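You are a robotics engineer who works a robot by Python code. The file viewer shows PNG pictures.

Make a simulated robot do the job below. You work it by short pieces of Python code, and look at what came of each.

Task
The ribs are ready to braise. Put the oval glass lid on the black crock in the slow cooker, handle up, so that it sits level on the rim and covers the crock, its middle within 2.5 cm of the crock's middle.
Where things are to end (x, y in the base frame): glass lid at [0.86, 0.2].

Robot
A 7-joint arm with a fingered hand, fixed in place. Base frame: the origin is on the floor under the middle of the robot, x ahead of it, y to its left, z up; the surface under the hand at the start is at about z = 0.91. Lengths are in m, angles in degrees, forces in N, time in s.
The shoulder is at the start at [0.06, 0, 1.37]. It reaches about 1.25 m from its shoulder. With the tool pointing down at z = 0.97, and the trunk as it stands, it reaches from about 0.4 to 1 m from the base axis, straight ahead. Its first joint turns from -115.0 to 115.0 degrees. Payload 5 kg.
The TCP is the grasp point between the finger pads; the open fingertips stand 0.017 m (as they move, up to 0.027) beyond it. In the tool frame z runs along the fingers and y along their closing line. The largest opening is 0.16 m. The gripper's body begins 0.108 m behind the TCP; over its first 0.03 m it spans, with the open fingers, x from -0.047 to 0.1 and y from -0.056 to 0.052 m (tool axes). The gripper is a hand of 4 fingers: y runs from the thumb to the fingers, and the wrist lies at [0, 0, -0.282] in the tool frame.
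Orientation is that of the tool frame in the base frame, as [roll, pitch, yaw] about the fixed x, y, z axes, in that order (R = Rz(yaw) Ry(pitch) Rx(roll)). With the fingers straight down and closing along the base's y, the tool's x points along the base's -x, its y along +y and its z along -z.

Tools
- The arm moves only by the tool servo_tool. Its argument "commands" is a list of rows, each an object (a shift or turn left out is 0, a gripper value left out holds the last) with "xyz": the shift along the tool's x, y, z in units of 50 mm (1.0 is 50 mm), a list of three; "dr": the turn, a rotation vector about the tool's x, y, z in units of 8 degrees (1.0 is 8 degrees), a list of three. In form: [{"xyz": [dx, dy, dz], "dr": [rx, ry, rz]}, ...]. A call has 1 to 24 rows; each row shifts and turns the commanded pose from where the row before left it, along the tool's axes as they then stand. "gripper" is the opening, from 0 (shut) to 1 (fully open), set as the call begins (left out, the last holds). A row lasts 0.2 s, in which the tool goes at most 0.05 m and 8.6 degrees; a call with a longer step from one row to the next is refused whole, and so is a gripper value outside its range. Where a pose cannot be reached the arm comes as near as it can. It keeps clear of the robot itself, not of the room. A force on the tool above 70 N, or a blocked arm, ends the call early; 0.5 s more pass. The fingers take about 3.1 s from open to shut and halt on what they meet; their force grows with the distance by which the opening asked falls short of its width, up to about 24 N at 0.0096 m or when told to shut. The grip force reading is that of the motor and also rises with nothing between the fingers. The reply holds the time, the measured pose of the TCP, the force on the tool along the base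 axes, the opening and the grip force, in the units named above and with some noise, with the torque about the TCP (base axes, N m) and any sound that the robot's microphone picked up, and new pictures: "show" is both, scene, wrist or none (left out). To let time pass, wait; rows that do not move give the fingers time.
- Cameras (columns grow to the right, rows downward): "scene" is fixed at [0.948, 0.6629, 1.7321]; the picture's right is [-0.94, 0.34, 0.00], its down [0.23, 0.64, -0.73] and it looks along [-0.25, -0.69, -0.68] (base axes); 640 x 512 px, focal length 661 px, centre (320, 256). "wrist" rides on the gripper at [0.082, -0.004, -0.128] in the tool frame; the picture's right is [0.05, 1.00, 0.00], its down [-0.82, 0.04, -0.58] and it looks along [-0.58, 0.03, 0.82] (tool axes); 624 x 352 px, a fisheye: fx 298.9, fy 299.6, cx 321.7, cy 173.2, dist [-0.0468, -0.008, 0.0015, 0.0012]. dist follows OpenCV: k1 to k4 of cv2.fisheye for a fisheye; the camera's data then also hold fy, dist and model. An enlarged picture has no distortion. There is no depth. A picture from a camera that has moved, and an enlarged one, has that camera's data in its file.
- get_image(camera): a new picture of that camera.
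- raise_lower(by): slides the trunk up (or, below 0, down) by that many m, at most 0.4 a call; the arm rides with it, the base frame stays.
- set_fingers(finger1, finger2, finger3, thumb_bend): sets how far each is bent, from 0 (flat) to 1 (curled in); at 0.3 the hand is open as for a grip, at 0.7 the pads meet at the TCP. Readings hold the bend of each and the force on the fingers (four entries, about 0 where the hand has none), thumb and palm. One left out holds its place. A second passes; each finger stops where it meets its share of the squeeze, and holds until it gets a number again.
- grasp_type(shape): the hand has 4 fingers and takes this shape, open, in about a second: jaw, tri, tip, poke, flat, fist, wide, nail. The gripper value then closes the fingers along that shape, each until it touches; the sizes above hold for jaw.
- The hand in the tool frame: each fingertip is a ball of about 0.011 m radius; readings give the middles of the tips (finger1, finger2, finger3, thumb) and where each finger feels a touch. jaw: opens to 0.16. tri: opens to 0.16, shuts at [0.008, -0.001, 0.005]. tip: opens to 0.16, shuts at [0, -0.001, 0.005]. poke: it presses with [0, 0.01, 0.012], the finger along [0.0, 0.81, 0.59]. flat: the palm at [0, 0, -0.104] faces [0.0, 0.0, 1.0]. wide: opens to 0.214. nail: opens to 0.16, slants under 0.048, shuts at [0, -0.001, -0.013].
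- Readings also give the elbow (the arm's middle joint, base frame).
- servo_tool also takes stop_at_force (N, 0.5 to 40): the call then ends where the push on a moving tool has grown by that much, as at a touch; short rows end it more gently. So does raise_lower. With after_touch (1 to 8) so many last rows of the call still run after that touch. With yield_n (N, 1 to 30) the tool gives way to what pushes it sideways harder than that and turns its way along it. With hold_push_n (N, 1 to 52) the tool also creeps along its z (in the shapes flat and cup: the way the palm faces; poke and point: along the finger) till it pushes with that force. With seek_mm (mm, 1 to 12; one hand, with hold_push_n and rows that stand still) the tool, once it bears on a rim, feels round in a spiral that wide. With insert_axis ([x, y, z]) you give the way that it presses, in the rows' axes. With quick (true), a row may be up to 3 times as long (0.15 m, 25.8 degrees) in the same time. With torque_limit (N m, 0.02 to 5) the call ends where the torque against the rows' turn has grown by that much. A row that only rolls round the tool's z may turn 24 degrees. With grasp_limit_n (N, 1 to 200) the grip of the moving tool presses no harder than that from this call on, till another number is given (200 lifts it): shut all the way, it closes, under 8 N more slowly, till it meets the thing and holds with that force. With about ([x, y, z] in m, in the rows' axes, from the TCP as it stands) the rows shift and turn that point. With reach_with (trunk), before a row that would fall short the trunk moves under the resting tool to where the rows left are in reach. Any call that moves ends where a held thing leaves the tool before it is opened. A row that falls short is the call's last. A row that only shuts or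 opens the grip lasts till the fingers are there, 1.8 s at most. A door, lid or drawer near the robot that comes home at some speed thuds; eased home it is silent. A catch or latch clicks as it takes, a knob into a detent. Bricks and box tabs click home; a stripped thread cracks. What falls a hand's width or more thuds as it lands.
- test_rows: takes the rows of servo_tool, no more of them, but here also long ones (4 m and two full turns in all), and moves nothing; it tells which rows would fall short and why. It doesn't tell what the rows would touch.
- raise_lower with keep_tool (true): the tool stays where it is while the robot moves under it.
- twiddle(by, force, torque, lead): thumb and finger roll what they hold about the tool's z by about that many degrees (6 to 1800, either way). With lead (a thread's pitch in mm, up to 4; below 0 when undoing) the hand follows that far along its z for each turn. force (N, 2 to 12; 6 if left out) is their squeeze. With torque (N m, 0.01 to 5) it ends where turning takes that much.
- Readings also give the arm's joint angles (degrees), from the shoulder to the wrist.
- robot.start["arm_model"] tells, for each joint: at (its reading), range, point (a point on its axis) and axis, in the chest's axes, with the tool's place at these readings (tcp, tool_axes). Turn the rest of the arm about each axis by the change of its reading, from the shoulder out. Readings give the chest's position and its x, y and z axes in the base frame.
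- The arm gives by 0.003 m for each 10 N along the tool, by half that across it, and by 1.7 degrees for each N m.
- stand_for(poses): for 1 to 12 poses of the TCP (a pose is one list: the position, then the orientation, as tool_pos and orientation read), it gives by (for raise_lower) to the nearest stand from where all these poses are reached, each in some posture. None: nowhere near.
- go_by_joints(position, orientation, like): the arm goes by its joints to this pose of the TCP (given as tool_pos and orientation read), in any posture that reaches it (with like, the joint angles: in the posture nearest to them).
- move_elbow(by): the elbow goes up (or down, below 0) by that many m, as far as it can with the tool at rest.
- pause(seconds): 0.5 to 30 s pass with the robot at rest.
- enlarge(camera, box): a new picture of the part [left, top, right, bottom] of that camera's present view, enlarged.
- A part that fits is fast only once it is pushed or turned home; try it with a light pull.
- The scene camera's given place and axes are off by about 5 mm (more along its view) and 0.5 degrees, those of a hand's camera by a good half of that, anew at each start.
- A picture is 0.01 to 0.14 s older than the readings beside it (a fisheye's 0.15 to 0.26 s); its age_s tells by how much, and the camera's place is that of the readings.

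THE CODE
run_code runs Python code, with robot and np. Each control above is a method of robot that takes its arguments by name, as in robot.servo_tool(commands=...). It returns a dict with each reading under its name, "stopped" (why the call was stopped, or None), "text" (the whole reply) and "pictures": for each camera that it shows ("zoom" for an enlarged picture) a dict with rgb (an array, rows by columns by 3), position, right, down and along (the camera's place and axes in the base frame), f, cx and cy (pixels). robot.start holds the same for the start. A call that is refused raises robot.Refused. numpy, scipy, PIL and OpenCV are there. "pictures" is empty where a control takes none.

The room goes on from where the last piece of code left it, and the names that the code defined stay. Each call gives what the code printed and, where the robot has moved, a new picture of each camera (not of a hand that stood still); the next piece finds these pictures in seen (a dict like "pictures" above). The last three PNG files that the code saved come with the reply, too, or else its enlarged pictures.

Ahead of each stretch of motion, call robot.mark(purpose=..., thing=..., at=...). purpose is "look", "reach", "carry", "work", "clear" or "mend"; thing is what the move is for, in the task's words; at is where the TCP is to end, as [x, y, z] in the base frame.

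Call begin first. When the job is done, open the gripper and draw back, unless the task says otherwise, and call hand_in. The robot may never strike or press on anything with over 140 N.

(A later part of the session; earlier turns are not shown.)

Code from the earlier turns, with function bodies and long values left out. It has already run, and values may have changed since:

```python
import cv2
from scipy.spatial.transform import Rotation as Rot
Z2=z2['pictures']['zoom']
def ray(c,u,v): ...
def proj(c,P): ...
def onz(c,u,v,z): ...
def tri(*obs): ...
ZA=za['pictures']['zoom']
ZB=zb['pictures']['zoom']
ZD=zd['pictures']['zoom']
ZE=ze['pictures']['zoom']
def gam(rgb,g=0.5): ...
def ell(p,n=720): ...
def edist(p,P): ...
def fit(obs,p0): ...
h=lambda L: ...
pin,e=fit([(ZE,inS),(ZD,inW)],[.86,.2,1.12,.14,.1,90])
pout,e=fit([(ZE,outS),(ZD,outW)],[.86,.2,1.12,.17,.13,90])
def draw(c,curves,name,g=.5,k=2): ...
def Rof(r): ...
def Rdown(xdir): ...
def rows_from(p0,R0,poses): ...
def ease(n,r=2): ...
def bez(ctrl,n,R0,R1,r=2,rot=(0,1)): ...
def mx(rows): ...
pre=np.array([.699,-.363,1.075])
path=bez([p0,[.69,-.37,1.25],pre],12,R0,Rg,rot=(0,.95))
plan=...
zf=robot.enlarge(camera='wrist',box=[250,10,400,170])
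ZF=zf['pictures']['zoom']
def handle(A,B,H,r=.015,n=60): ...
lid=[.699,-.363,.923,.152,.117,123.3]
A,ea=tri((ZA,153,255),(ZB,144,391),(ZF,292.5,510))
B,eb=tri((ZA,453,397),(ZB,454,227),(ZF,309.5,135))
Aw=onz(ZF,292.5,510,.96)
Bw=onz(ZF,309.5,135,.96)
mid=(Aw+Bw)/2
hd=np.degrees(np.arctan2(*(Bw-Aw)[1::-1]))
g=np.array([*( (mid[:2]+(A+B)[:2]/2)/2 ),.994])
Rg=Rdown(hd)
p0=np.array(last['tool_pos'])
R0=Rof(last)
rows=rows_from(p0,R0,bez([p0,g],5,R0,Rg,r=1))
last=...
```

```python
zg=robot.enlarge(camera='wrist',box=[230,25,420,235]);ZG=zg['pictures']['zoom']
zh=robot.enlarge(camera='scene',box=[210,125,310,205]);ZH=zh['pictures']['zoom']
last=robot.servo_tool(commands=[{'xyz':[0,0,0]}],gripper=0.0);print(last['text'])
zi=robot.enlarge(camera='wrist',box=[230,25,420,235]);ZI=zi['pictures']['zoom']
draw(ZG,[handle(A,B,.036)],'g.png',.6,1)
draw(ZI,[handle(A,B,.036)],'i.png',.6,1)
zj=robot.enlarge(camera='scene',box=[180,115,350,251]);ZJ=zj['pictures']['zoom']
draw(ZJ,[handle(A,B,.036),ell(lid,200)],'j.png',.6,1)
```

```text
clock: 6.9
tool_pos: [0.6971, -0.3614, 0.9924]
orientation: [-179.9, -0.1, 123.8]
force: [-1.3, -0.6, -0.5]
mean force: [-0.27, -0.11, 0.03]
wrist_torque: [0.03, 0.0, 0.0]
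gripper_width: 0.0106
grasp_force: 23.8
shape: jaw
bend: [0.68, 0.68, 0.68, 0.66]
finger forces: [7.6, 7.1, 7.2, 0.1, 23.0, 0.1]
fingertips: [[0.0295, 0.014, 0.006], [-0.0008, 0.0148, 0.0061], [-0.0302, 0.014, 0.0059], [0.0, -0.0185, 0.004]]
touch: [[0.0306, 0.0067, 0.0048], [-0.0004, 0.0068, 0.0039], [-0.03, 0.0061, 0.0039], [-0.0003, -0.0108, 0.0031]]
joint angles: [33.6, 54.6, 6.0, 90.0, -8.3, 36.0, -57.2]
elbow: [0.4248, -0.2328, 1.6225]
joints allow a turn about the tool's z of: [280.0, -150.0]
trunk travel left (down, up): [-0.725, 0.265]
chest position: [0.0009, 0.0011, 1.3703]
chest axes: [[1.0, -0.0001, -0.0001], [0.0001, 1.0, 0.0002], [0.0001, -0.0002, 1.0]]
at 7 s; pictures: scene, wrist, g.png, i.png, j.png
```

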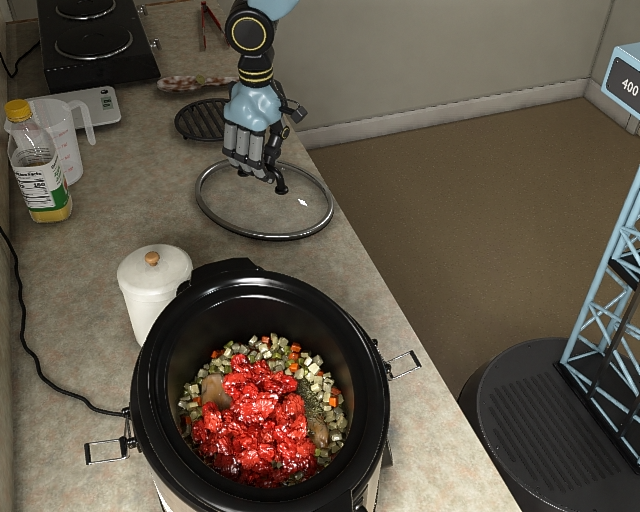

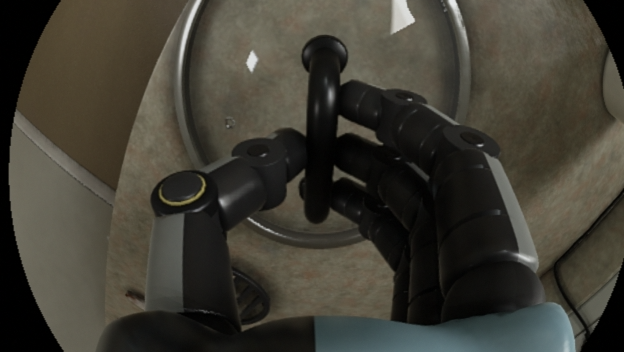

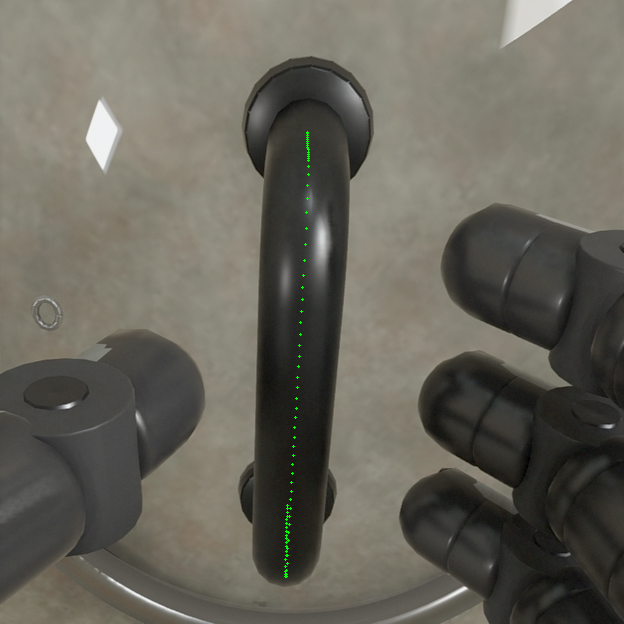

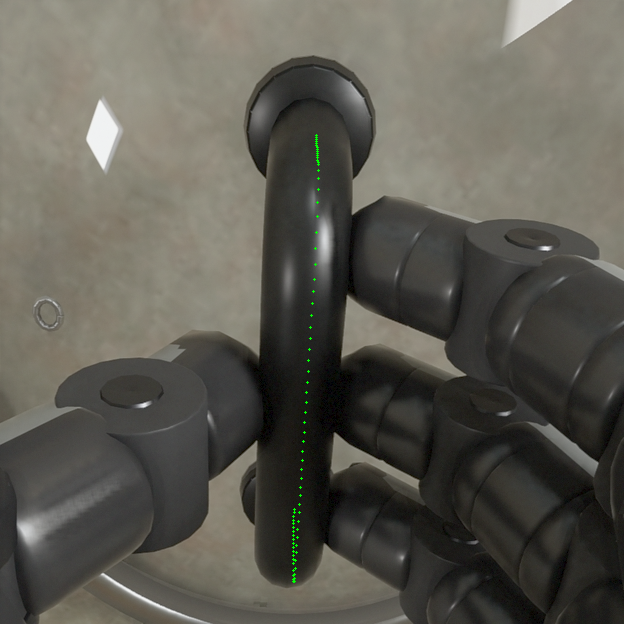

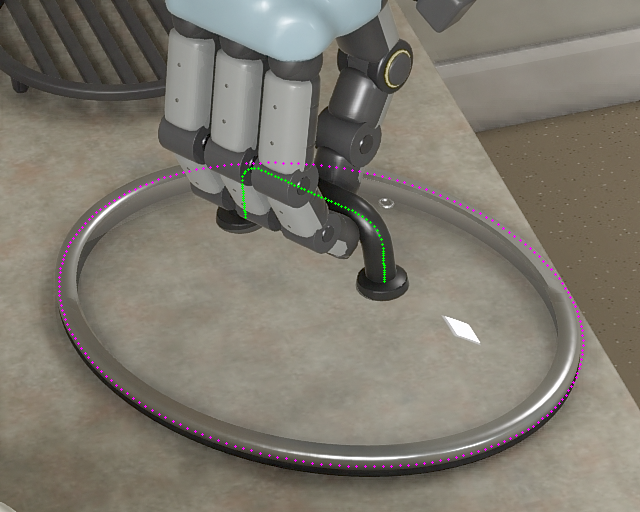

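```python
robot.mark(purpose='carry',thing='glass lid',at=[.858,.201,1.19])
p0=g.copy();R0=Rg
up=g+[0,0,.11]
rows=rows_from(p0,R0,bez([p0,up],6,R0,Rg,r=2));print(mx(rows))
last=robot.servo_tool(commands=rows);print(last['text'])
zk=robot.enlarge(camera='wrist',box=[230,25,420,235]);ZK=zk['pictures']['zoom']
zl=robot.enlarge(camera='scene',box=[170,70,350,214]);ZL=zl['pictures']['zoom']
d=np.array([0,0,.11])
draw(ZK,[handle(A+d,B+d,.036)],'g.png',.6,1)
draw(ZL,[handle(A+d,B+d,.036),ell(lid,200)+d],'j.png',.6,1)
```

```text
(np.float64(0.5500000000000016), np.float64(0.0))
clock: 8.9
tool_pos: [0.7015, -0.3613, 1.1071]
orientation: [-179.9, -0.1, 123.8]
force: [0.6, 0.4, -7.3]
wrist_torque: [0.06, 0.03, 0.01]
gripper_width: 0.0106
grasp_force: 24.3
shape: jaw
bend: [0.68, 0.68, 0.68, 0.66]
finger forces: [7.4, 7.6, 7.6, 0.0, 22.2, 0.1]
fingertips: [[0.0295, 0.014, 0.006], [-0.0008, 0.0148, 0.0061], [-0.0302, 0.014, 0.0059], [0.0, -0.0185, 0.004]]
touch: [[0.0313, 0.0061, 0.0051], [0.0003, 0.0057, 0.0041], [-0.0296, 0.006, 0.0046], [-0.0004, -0.0094, 0.0035]]
joint angles: [34.5, 45.5, 7.3, 90.8, -7.4, 44.3, -57.8]
elbow: [0.3801, -0.2136, 1.6877]
joints allow a turn about the tool's z of: [280.0, -150.0]
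trunk travel left (down, up): [-0.725, 0.265]
chest position: [0.0006, -0.0001, 1.3697]
chest axes: [[1.0, 0.0, -0.0005], [0.0, 1.0, 0.0003], [0.0005, -0.0003, 1.0]]
at 9 s; pictures: scene, wrist, g.png, j.png
```

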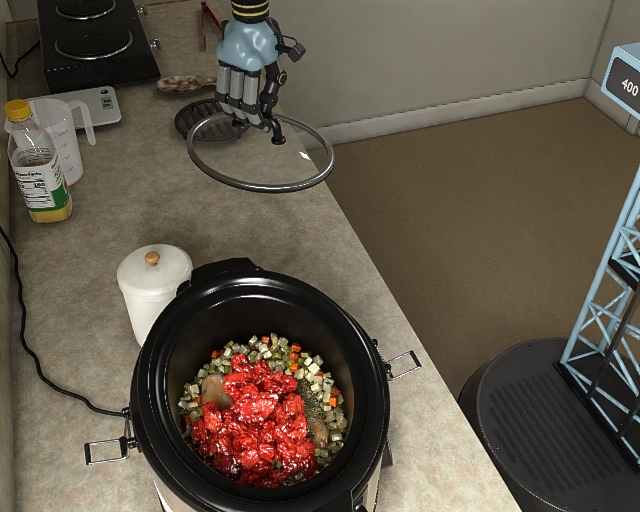

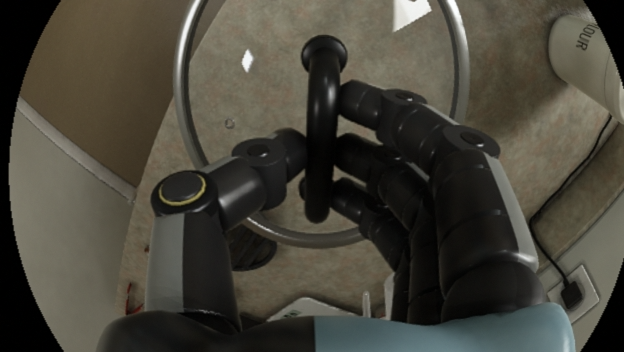

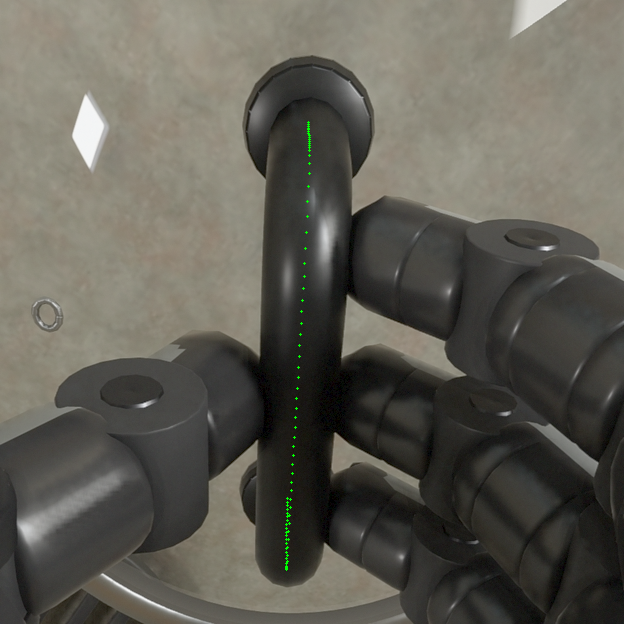

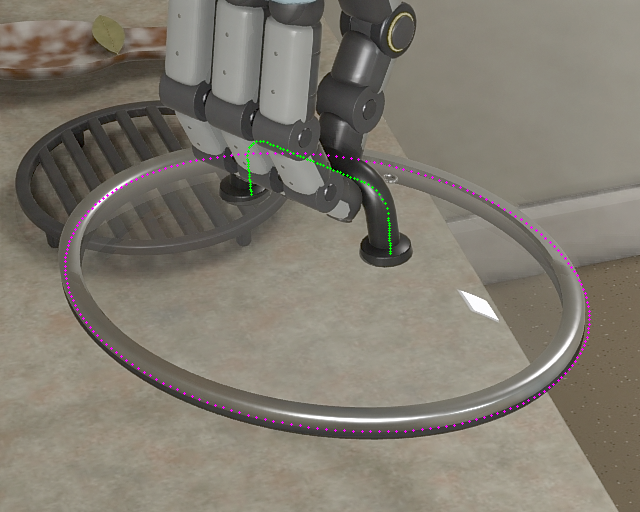

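```python
p0=np.array([.6995,-.3614,1.1055]);R0=Rg
above=np.array([.858,.201,1.245]);Rp=Rdown(89.5)
path=bez([p0,[.70,-.355,1.33],[.79,-.12,1.30],[.858,.19,1.32],above],21,R0,Rp,r=3,rot=(.05,.9))
for q,Q in path: print(q)
rows=rows_from(p0,R0,path);print(mx(rows))
t=robot.test_rows(commands=rows)['text'];print(t)
ok=all(q[2]>1.245 for q,Q in path[:-1] if q[1]>-.2)
if ok and 'every row is in reach' in t:
    last=robot.servo_tool(commands=rows);print(last['text'])
```

```text
[ 0.6996 -0.3609  1.1152]
[ 0.7002 -0.3589  1.1346]
[ 0.7023 -0.3526  1.1629]
[ 0.7077 -0.3369  1.198 ]
[ 0.7158 -0.3129  1.2274]
[ 0.7258 -0.2829  1.25  ]
[ 0.7367 -0.2494  1.2664]
[ 0.7478 -0.2141  1.2782]
[ 0.759  -0.1778  1.2866]
[ 0.7701 -0.1409  1.2925]
[ 0.7809 -0.1038  1.2963]
[ 0.7916 -0.0664  1.2986]
[ 0.802  -0.0289  1.2994]
[0.8121 0.0087 1.299 ]
[0.822  0.0463 1.2972]
[0.8315 0.0838 1.2938]
[0.8407 0.1213 1.2883]
[0.8493 0.1581 1.2792]
[0.8549 0.1841 1.2674]
[0.8576 0.1978 1.2541]
[0.858 0.201 1.245]
(np.float64(0.7783003596934703), np.float64(0.28078448255762445))
every row is in reach
fingertips at the last pose, as now bent (base frame): [[0.873, 0.23, 1.237], [0.873, 0.2, 1.237], [0.873, 0.17, 1.237], [0.84, 0.2, 1.239]]
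clock: 13.6
tool_pos: [0.86, 0.1998, 1.2406]
orientation: [-179.9, -0.1, 89.5]
force: [-0.3, -0.8, -8.6]
wrist_torque: [0.04, -0.05, 0.0]
gripper_width: 0.0099
grasp_force: 23.7
shape: jaw
bend: [0.68, 0.68, 0.68, 0.66]
finger forces: [7.5, 6.9, 7.6, 0.0, 21.1, 0.1]
fingertips: [[0.0295, 0.014, 0.006], [-0.0008, 0.0148, 0.0061], [-0.0289, 0.0146, 0.0072], [0.0, -0.0185, 0.004]]
touch: [[0.0305, 0.0063, 0.0049], [-0.0001, 0.0065, 0.004], [-0.0296, 0.0055, 0.0039], [0.0005, -0.0096, 0.0025]]
joint angles: [-11.8, 46.3, 3.7, 69.5, -2.8, 64.4, 16.1]
elbow: [0.4455, 0.0827, 1.6846]
joints allow a turn about the tool's z of: [180.0, -210.0]
trunk travel left (down, up): [-0.725, 0.265]
chest position: [0.0009, -0.0002, 1.3692]
chest axes: [[1.0, 0.0, -0.0006], [0.0, 1.0, -0.0001], [0.0006, 0.0001, 1.0]]
at 14 s; pictures: scene, wrist
```

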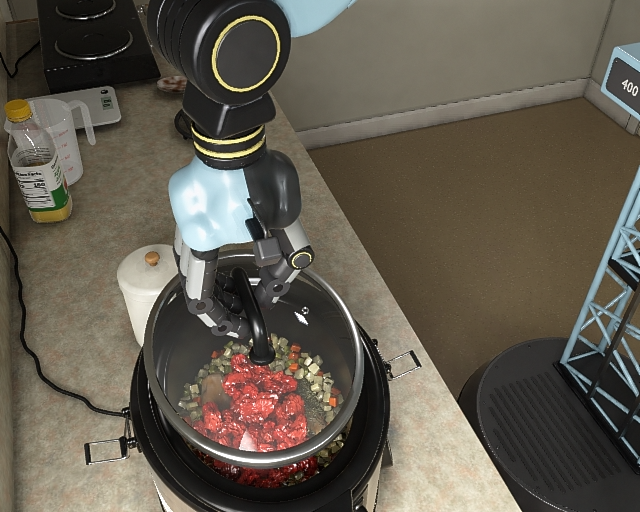

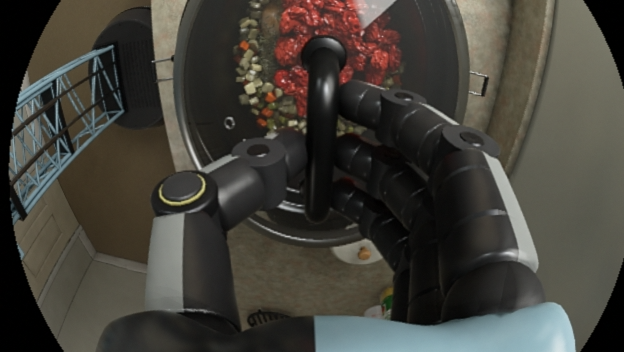

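```python
zm=robot.enlarge(camera='scene',box=[100,246,432,512]);ZM=zm['pictures']['zoom']
W=robot.get_image(camera='wrist');print(W['tool_pos'],W['orientation']);W=W['pictures']['wrist']
tp=np.array(last['tool_pos'])
lidnow=[tp[0]-.001,tp[1],tp[2]-.071,.152,.117,89.5]
draw(ZM,[ell(pin,150),ell(pout,150),ell(lidnow,150)],'m.png',.6,2)
draw(W,[ell(pin,150),ell(pout,150),ell(lidnow,150)],'w.png',.5,3)
zn=robot.enlarge(camera='wrist',box=[140,0,500,270]);ZN=zn['pictures']['zoom']
draw(ZN,[ell(pin,150),ell(pout,150),ell(lidnow,150)],'n.png',.5,2)
```

```text
Traceback (most recent call last):
  File "code11", line 3, in <module>
    W=robot.get_image(camera='wrist');print(W['tool_pos'],W['orientation']);W=W['pictures']['wrist']
                                            ~^^^^^^^^^^^^
KeyError: 'tool_pos'
at 14 s; pictures: 029_zoom.png
```

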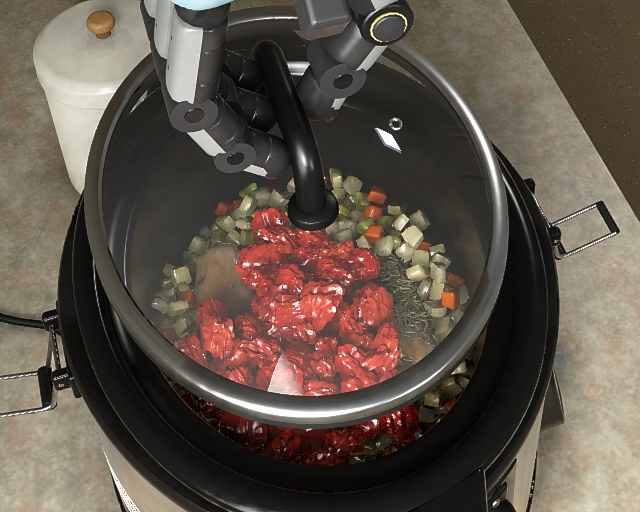

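```python
W=robot.get_image(camera='wrist')['pictures']['wrist'];print(W['position'])
tp=np.array(last['tool_pos'])
lidnow=[tp[0]-.001,tp[1],tp[2]-.071,.152,.117,89.5]
draw(ZM,[ell(pin,150),ell(pout,150),ell(lidnow,150)],'m.png',.6,2)
draw(W,[ell(pin,150),ell(pout,150),ell(lidnow,150)],'w.png',.5,3)
zn=robot.enlarge(camera='wrist',box=[140,0,500,270]);ZN=zn['pictures']['zoom']
draw(ZN,[ell(pin,150),ell(pout,150),ell(lidnow,150)],'n.png',.5,2)
```

```text
[0.8546 0.2818 1.3688]
at 14 s; pictures: m.png, w.png, n.png
```

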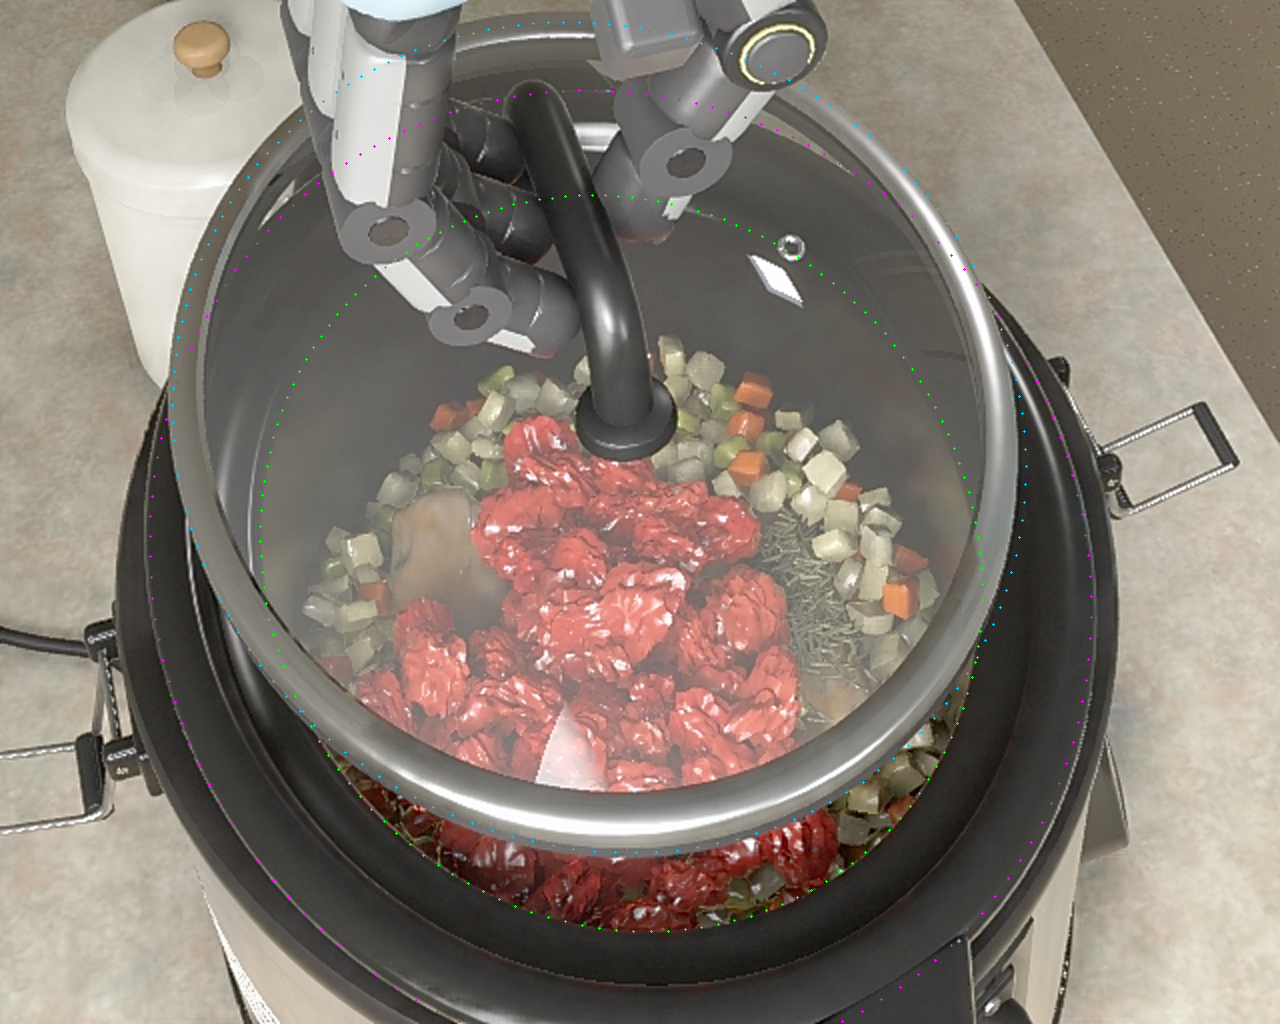

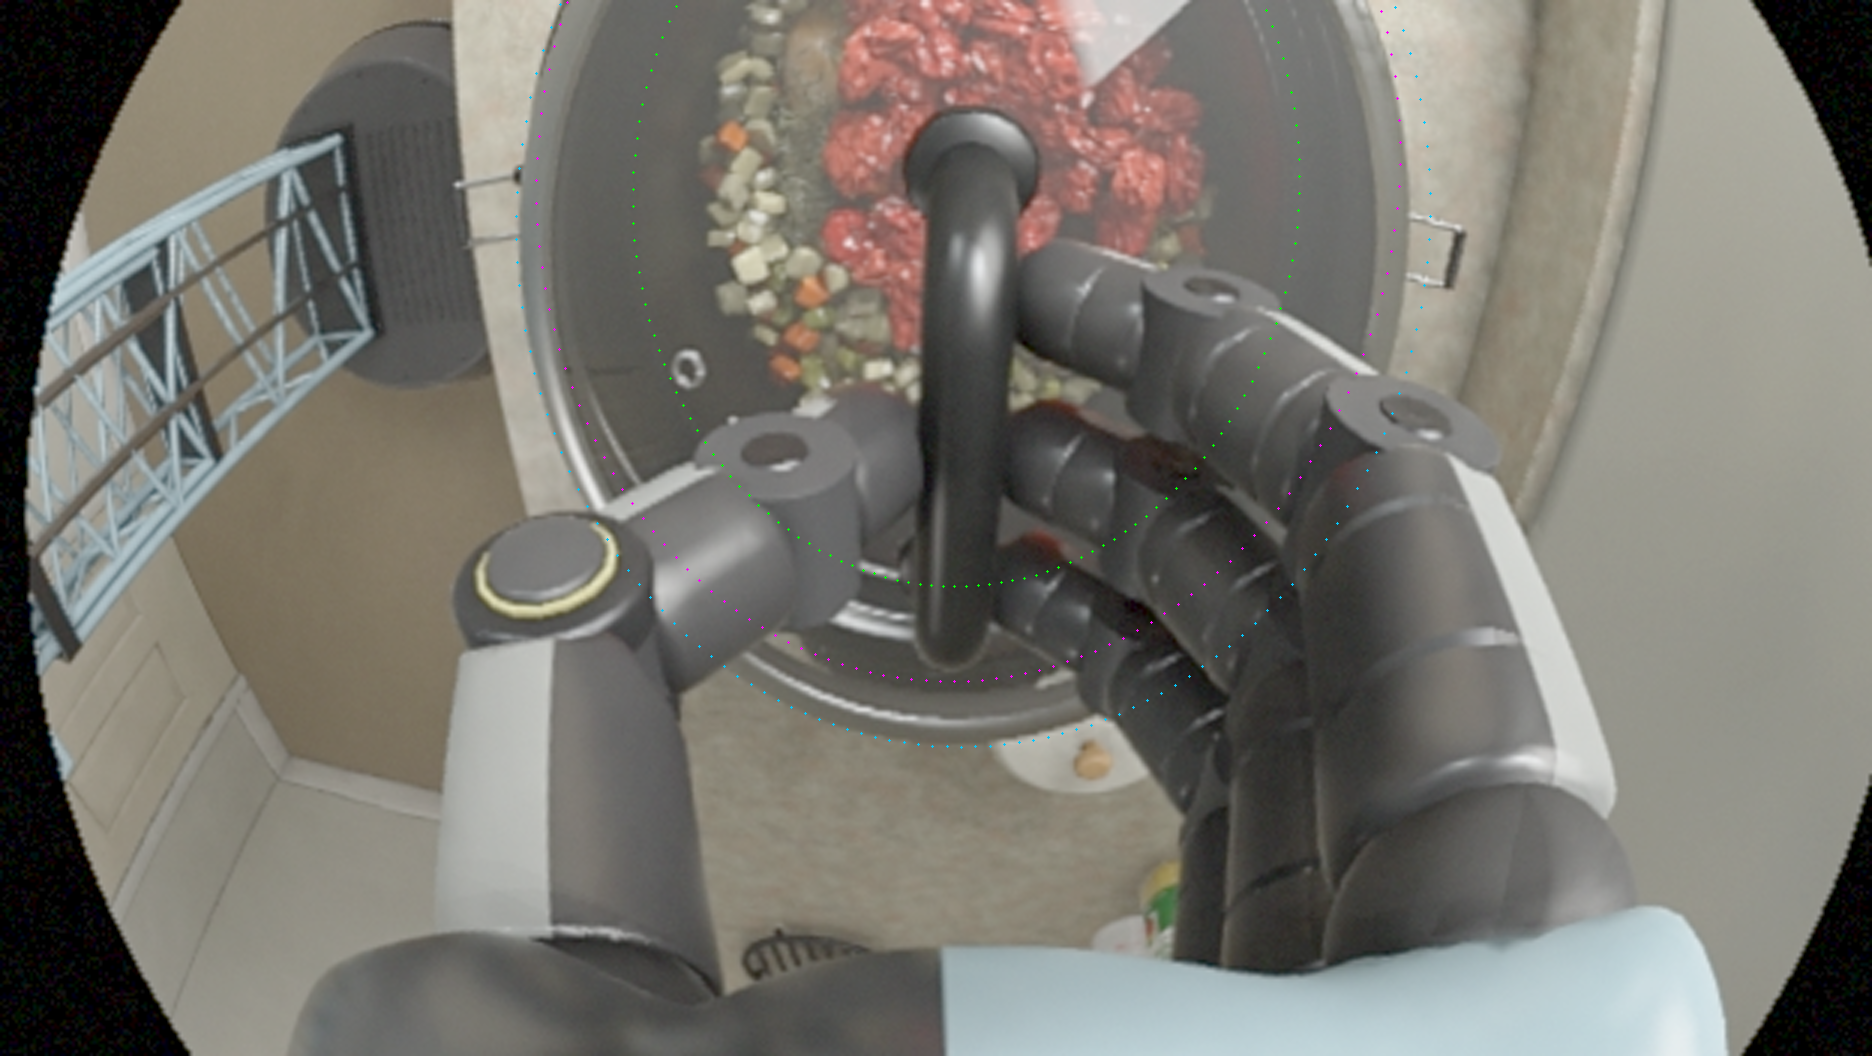

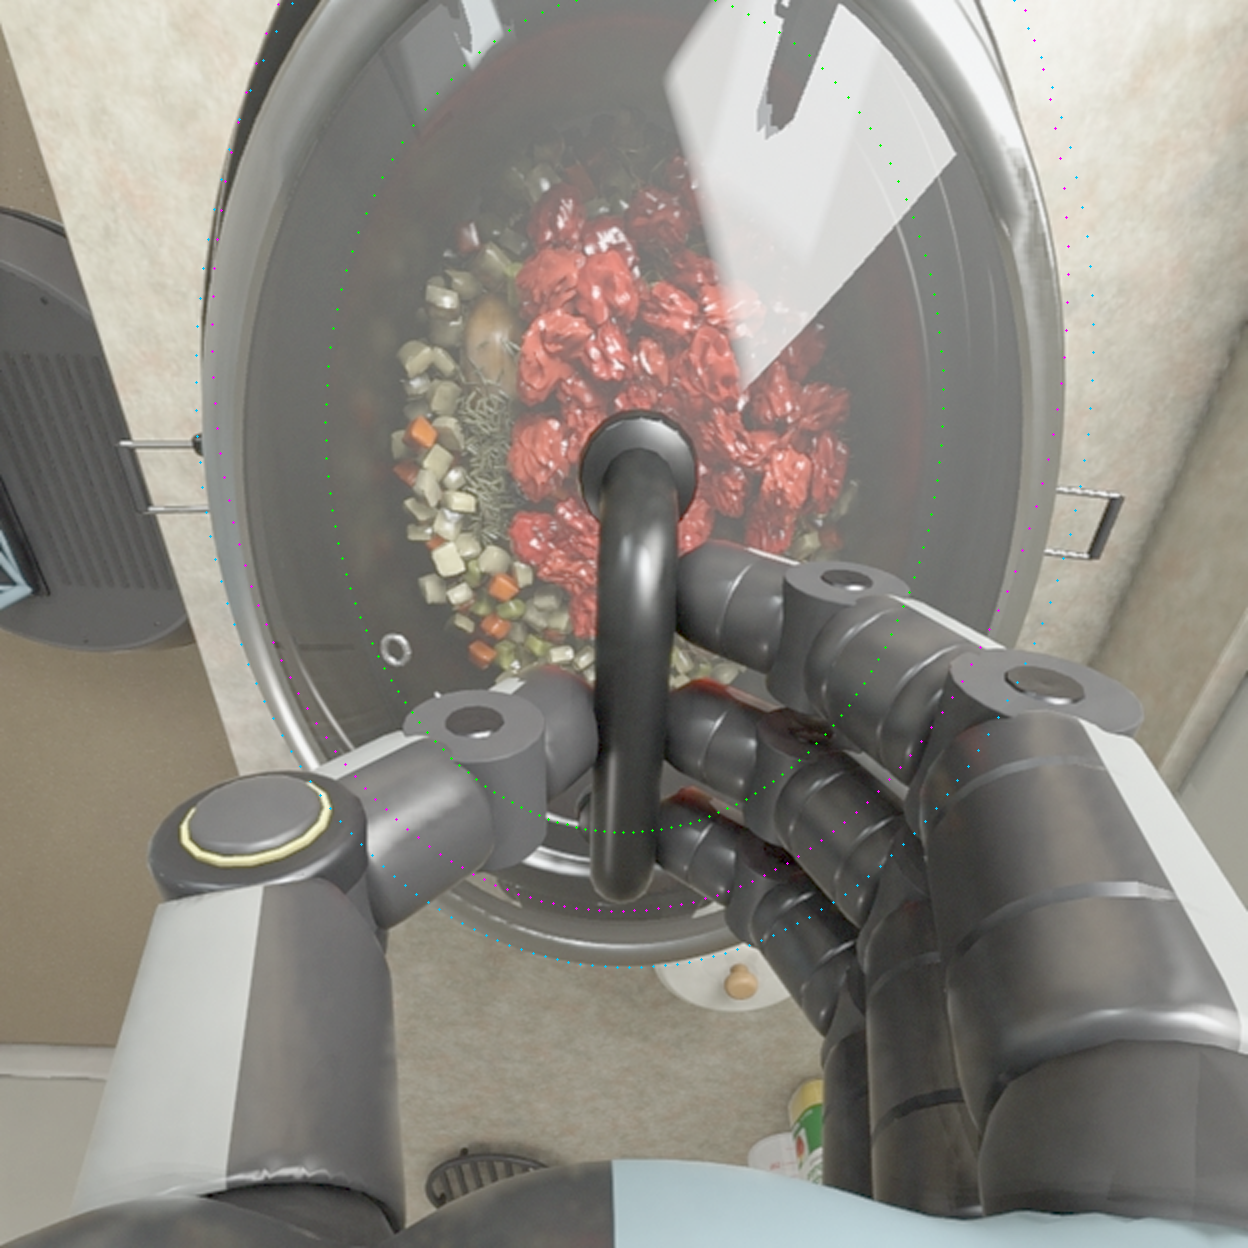

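```python
hh=lambda u,v:((u+.5)/2-.5,(v+.5)/2-.5)
F1=tri((Z2,600,231),(ZN,*hh(150,510)),(ZD,*hh(657,225)));F2=tri((Z2,613,256),(ZN,*hh(122,443)),(ZD,*hh(742,228)))
K1=tri((Z2,29,393),(ZN,*hh(1097,556)));K2=tri((Z2,32,428),(ZN,*hh(1118,497)))
for x in (F1,F2,K1,K2):print(x)
f=(F1[0]+F2[0])/2;k=(K1[0]+K2[0])/2;print('mid',(f+k)/2,'minor axis',np.degrees(np.arctan2(*(k-f)[1::-1])))
zl_=(f[2]+k[2])/2
for nm,c,pts in (('scene',Z2,[(600,231),(613,256),(29,393),(32,428)]),('wrist',ZN,h([(150,510),(122,443),(1097,556),(1118,497)]))):
    P=np.array([onz(c,u,v,zl_) for u,v in pts]);f_=P[:2].mean(0);k_=P[2:].mean(0)
    print(nm,P.mean(0),np.degrees(np.arctan2(*(k_-f_)[1::-1])),np.linalg.norm(k_-f_))
lS=h([(168,400),(190,275),(240,175),(300,105),(500,17),(580,10),(800,90),(900,170),(980,290),(1018,440),(1000,580),(940,700),(830,800),(650,852),(500,838),(380,790),(260,680),(190,540)])
lW=h([(203,400),(215,260),(255,120),(322,0),(215,570),(250,680),(300,770),(440,905),(530,950),(630,965),(740,948),(1020,640),(1050,540),(1065,380),(1050,230),(1010,100),(955,0)])
pl,e=fit([(ZM,lS),(ZN,lW)],lidnow);print('lid',pl,e)
for z in (1.165,1.17,1.175):
    for c,pts in ((ZM,lS),(ZN,lW)):
        P=np.array([onz(c,u,v,z) for u,v in pts]);print(z,np.round(np.hstack(cv2.fitEllipse((P[:,:2]*1000).astype(np.float32))),1))
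print('footB',tri((ZM,*hh(626,417)),(ZN,*hh(639,470))))
print('vent',tri((ZM,*hh(791,247)),(ZN,*hh(396,650))))
for nm,a,b in (('carrot1',(742,388),(482,654)),('carrot2',(734,428),(494,627)),('carrot3',(735,470),(503,586)),('carrot4',(895,605),(421,432))):
    print(nm,tri((ZE,*hh(*a)),(ZN,*hh(*b))))
```

```text
(array([0.6529, 0.188 , 1.0532]), [0.0027, 0.0019, 0.0009])
(array([0.6528, 0.2141, 1.0553]), [0.0011, 0.0012, 0.0002])
(array([1.0619, 0.1849, 1.0521]), [0.0019, 0.0019])
(array([1.0631, 0.2089, 1.0482]), [0.0018, 0.0018])
mid [0.8577 0.199  1.0522] minor axis -0.5853482769648618
scene [0.8567 0.1976 1.0522] -0.3412966231151283 0.41341259186534146
wrist [0.8564 0.2    1.0522] -0.32755691980170104 0.40625401249016657
lid [ 0.8582  0.1918  1.1612  0.1554  0.1195 90.0285] 0.001557904387190668
1.165 [859.9 193.7 235.2 312.2 178.5]
1.165 [857.  194.7 235.6 302.    0.8]
1.17 [860.7 197.9 233.2 309.4 178.5]
1.17 [856.9 196.8 229.8 294.6   0.8]
1.175 [861.4 202.  231.1 306.7 178.5]
1.175 [856.9 199.  224.1 287.2   0.8]
footB (array([0.8587, 0.2455, 1.2041]), [0.0017, 0.0017])
vent (array([0.7997, 0.2017, 1.2036]), [0.0003, 0.0003])
carrot1 (array([0.7902, 0.1285, 1.0536]), [0.0008, 0.0008])
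carrot2 (array([0.7966, 0.1408, 1.0501]), [0.0012, 0.0012])
carrot3 (array([0.8036, 0.1644, 1.0599]), [0.0013, 0.0013])
carrot4 (array([0.7724, 0.2233, 1.0512]), [0.0004, 0.0004])
at 14 s; pictures: none, as the robot has not moved
```

```python
p0=np.array([.8598,.1998,1.2406]);R0=Rdown(89.5)
xy=[.8588,.2018];Rp=Rdown(89.6)
zs=[1.2306,1.2206,1.211,1.203,1.197,1.193,1.189,1.186,1.183,1.180,1.177,1.174,1.171,1.168]
poses=[(np.r_[p0[:2]+(np.array(xy)-p0[:2])*min(1,(i+1)/2),z],Rp) for i,z in enumerate(zs)]
rows=rows_from(p0,R0,poses)
last=robot.servo_tool(commands=rows,stop_at_force=6);print(last['text'])
zo=robot.enlarge(camera='scene',box=[100,246,432,512]);ZO=zo['pictures']['zoom']
draw(ZO,[],'m.png',.6,2)
```

```text
clock: 17.2
tool_pos: [0.8585, 0.2028, 1.1867]
orientation: [-179.9, -0.1, 89.5]
force: [-0.2, 0.7, -6.7]
wrist_torque: [0.03, 0.01, -0.03]
gripper_width: 0.0085
grasp_force: 23.9
shape: jaw
bend: [0.7, 0.7, 0.7, 0.67]
finger forces: [6.2, 6.1, 6.3, 0.0, 19.0, 0.0]
fingertips: [[0.0301, 0.0112, 0.0063], [-0.0003, 0.0124, 0.0055], [-0.0291, 0.011, 0.0069], [-0.0002, -0.0161, 0.0035]]
touch: [[0.0302, 0.0062, 0.0051], [0.0006, 0.0057, 0.0035], [-0.0307, 0.0061, 0.0029], [0.0, -0.0097, 0.0014]]
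joint angles: [-12.2, 48.9, 3.5, 71.7, -2.9, 59.4, 16.5]
elbow: [0.4546, 0.0913, 1.6678]
joints allow a turn about the tool's z of: [180.0, -220.0]
trunk travel left (down, up): [-0.725, 0.265]
chest position: [0.0008, -0.0001, 1.3691]
chest axes: [[1.0, 0.0, -0.0005], [0.0, 1.0, -0.0002], [0.0005, 0.0002, 1.0]]
stopped in row 12: the force on the tool changed by as much as was asked; the commanded pose now lies on the row's line, as far along as the tool got
at 17 s; pictures: scene, wrist, m.png
```

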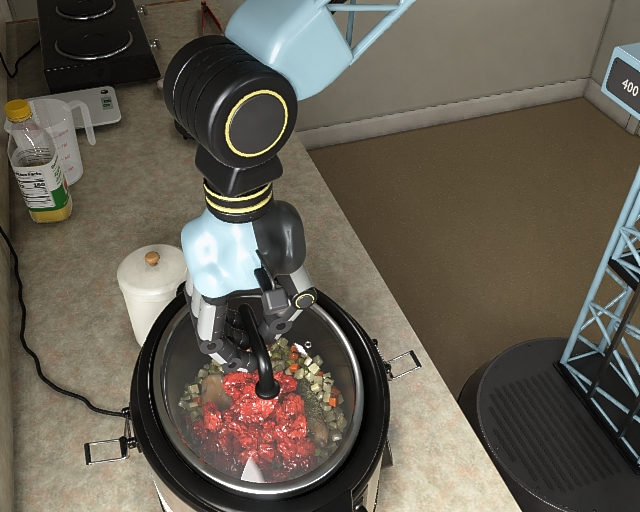

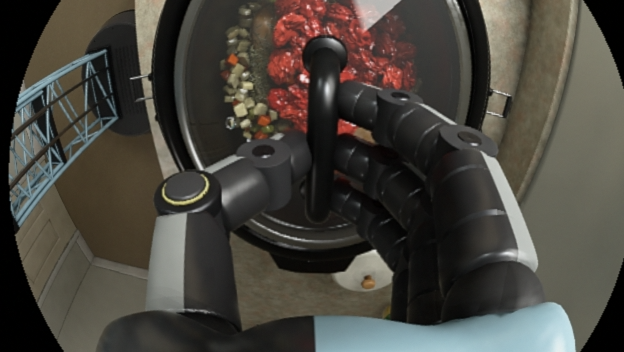

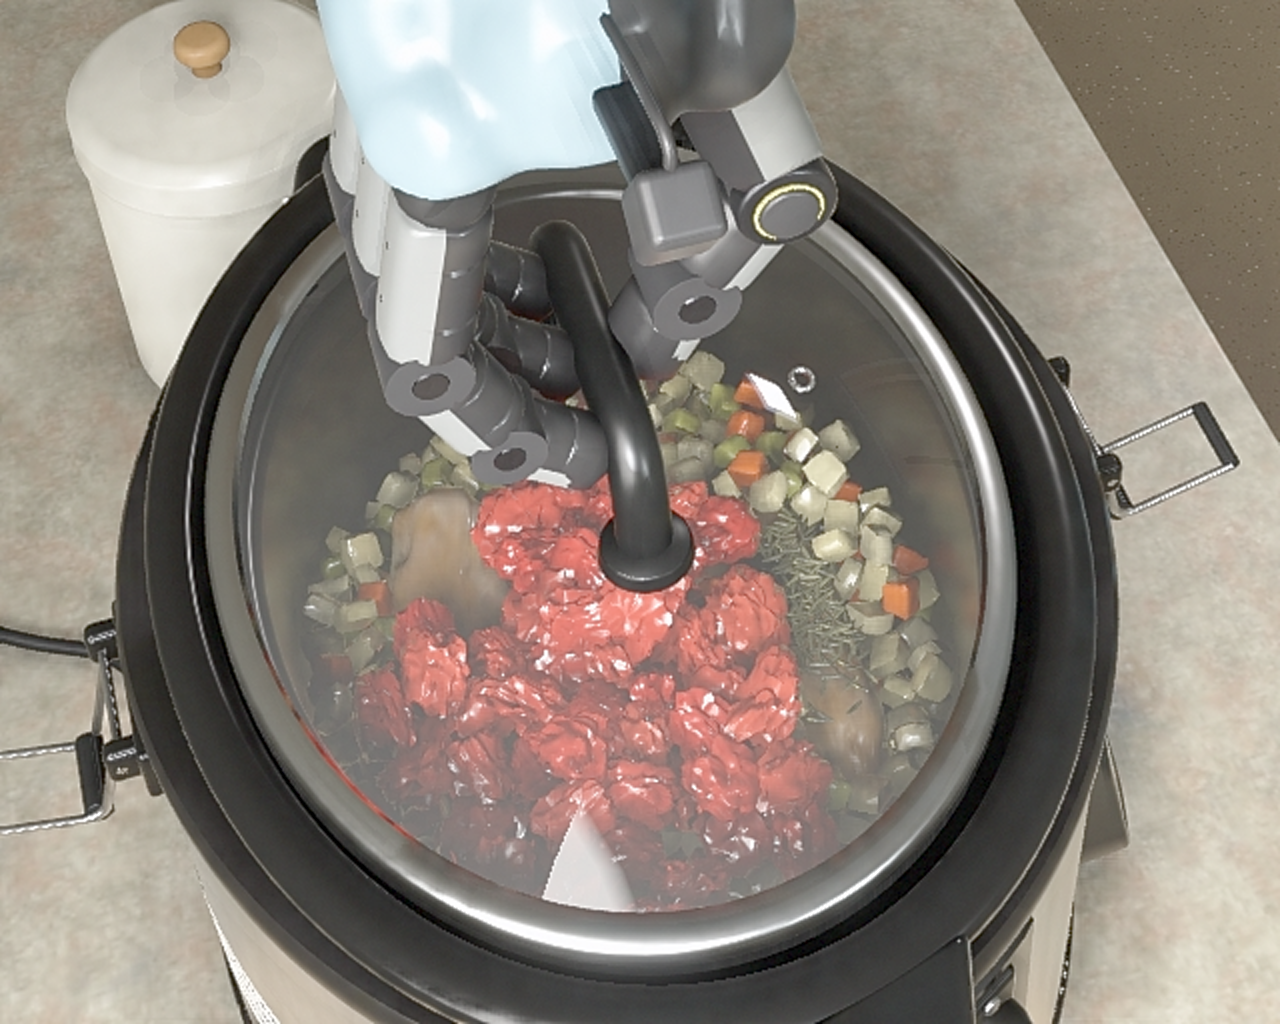

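```python
last=robot.servo_tool(commands=[{'xyz':[0,0,.04]},{'xyz':[0,0,.04]},{'xyz':[0,0,0]},{'xyz':[0,0,0]},{'xyz':[0,0,0]}]);print(last['text'])
zo2=robot.enlarge(camera='scene',box=[100,246,432,512]);ZO2=zo2['pictures']['zoom']
draw(ZO2,[],'m.png',.6,2)
```

```text
clock: 18.2
tool_pos: [0.8585, 0.2028, 1.1863]
orientation: [180.0, -0.2, 89.5]
force: [-1.4, -0.1, 2.7]
mean force: [-1.34, -0.6, 1.17]
wrist_torque: [0.06, -0.01, 0.02]
gripper_width: 0.0086
grasp_force: 23.8
shape: jaw
bend: [0.7, 0.7, 0.7, 0.67]
finger forces: [6.5, 5.9, 6.2, 0.0, 20.3, 0.0]
fingertips: [[0.0301, 0.0112, 0.0063], [0.0, 0.0119, 0.0064], [-0.0305, 0.0113, 0.0052], [-0.0002, -0.0161, 0.0035]]
touch: [[0.031, 0.006, 0.005], [0.0, 0.0067, 0.0034], [-0.0296, 0.0071, 0.0038], [0.0, -0.0089, 0.0019]]
joint angles: [-12.2, 49.0, 3.5, 71.7, -2.9, 59.3, 16.5]
elbow: [0.4546, 0.0913, 1.6678]
joints allow a turn about the tool's z of: [180.0, -220.0]
trunk travel left (down, up): [-0.725, 0.265]
chest position: [0.0003, 0.0006, 1.3699]
chest axes: [[1.0, 0.0, 0.0001], [0.0, 1.0, -0.0001], [-0.0001, 0.0001, 1.0]]
at 18 s; pictures: scene, wrist, m.png
```

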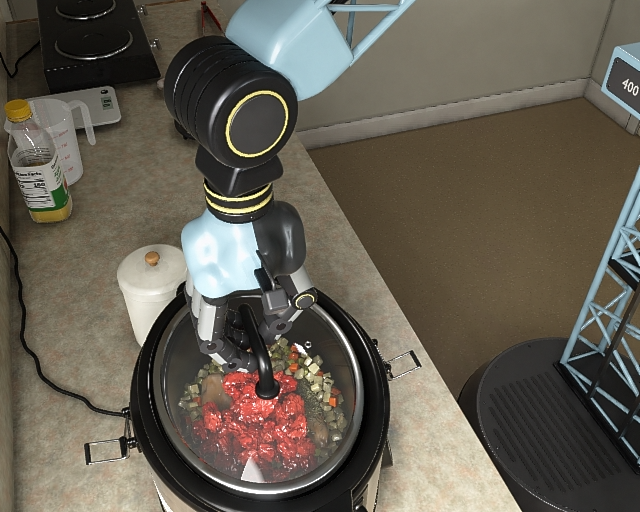

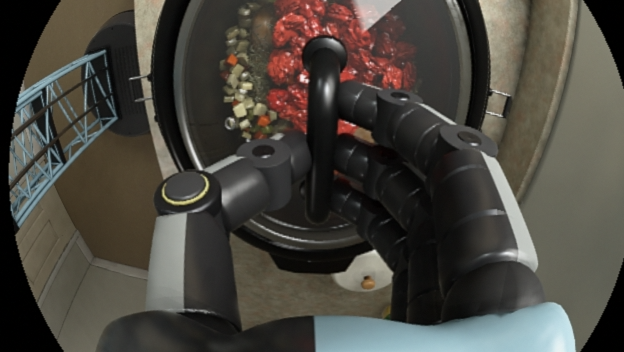

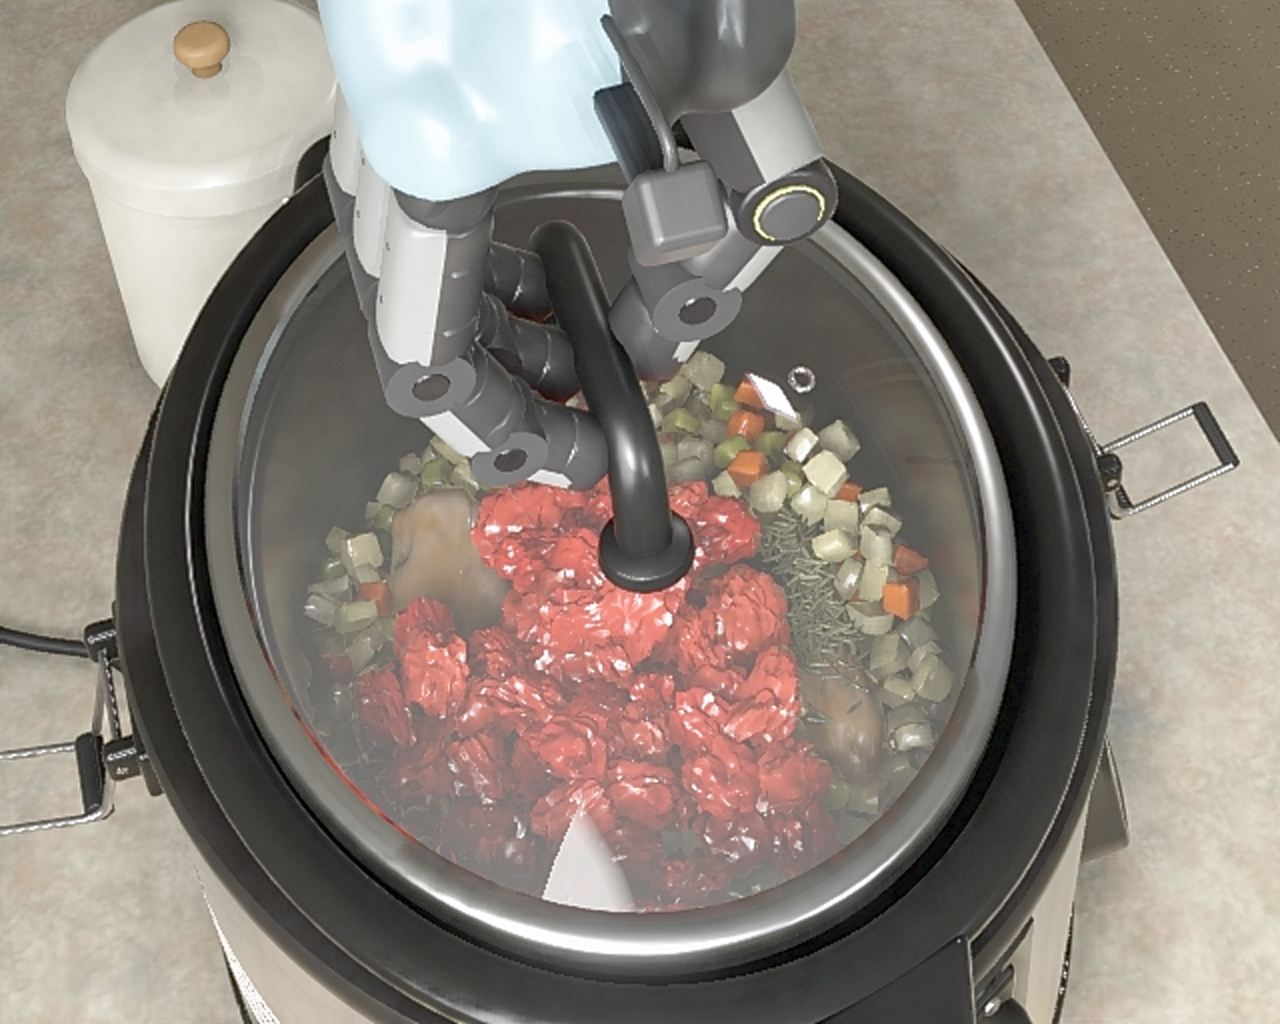

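```python
end=np.array([.74,.14,1.37])
robot.mark(purpose='clear',thing='glass lid',at=end.tolist())
last=robot.servo_tool(commands=[{'xyz':[0,0,0]}],gripper=0.35);print(last['text'])
if last['gripper_width']>.04:
    p0=np.array(last['tool_pos']);R0=Rof(last)
    rows=rows_from(p0,R0,bez([p0,p0+[0,0,.15],end],9,R0,R0,r=2));print(mx(rows))
    last=robot.servo_tool(commands=rows,gripper=1.0);print(last['text'])
zp=robot.enlarge(camera='scene',box=[100,246,432,512]);ZP=zp['pictures']['zoom']
draw(ZP,[],'m.png',.6,2)
zq=robot.enlarge(camera='wrist',box=[290,0,560,200]);ZQ=zq['pictures']['zoom']
draw(ZQ,[],'q.png',.6,2)
```

```text
clock: 20.9
tool_pos: [0.8583, 0.2029, 1.1866]
orientation: [-179.9, -0.1, 89.5]
force: [0.4, 0.2, 0.1]
mean force: [0.24, 0.07, -1.13]
wrist_torque: [0.0, 0.01, 0.01]
gripper_width: 0.056
grasp_force: 0.2
shape: jaw
bend: [0.56, 0.56, 0.56, 0.56]
finger forces: [0.0, 0.0, 0.0, 0.1, 0.0, 0.1]
fingertips: [[0.029, 0.0373, 0.0061], [0.0001, 0.0384, 0.0056], [-0.0297, 0.038, 0.0058], [-0.0002, -0.04, 0.004]]
joint angles: [-12.3, 49.0, 3.5, 71.6, -2.9, 59.5, 16.5]
elbow: [0.4519, 0.0865, 1.6676]
joints allow a turn about the tool's z of: [180.0, -220.0]
trunk travel left (down, up): [-0.725, 0.265]
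chest position: [0.0006, 0.0007, 1.3698]
chest axes: [[1.0, 0.0, -0.0001], [0.0, 1.0, -0.0002], [0.0001, 0.0002, 1.0]]
(np.float64(0.7089601820873812), np.float64(0.0))
clock: 23.2
tool_pos: [0.7385, 0.1401, 1.363]
orientation: [180.0, -0.1, 89.5]
force: [0.5, -0.7, -0.6]
wrist_torque: [0.02, 0.02, 0.0]
gripper_width: 0.1601
grasp_force: 0.1
shape: jaw
bend: [0.3, 0.3, 0.29, 0.29]
finger forces: [0.0, 0.0, 0.1, 0.0, 0.1, 0.0]
fingertips: [[0.03, 0.0914, 0.0057], [0.0002, 0.0896, 0.0068], [-0.0298, 0.0908, 0.0061], [0.0005, -0.0939, 0.0038]]
joint angles: [-9.0, 25.9, 3.6, 88.9, -1.6, 65.2, 13.4]
elbow: [0.3141, 0.044, 1.8008]
joints allow a turn about the tool's z of: [200.0, -230.0]
trunk travel left (down, up): [-0.725, 0.265]
chest position: [0.0008, 0.0007, 1.3698]
chest axes: [[1.0, 0.0, -0.0003], [0.0, 1.0, -0.0001], [0.0003, 0.0001, 1.0]]
at 23 s; pictures: scene, wrist, m.png, q.png
```

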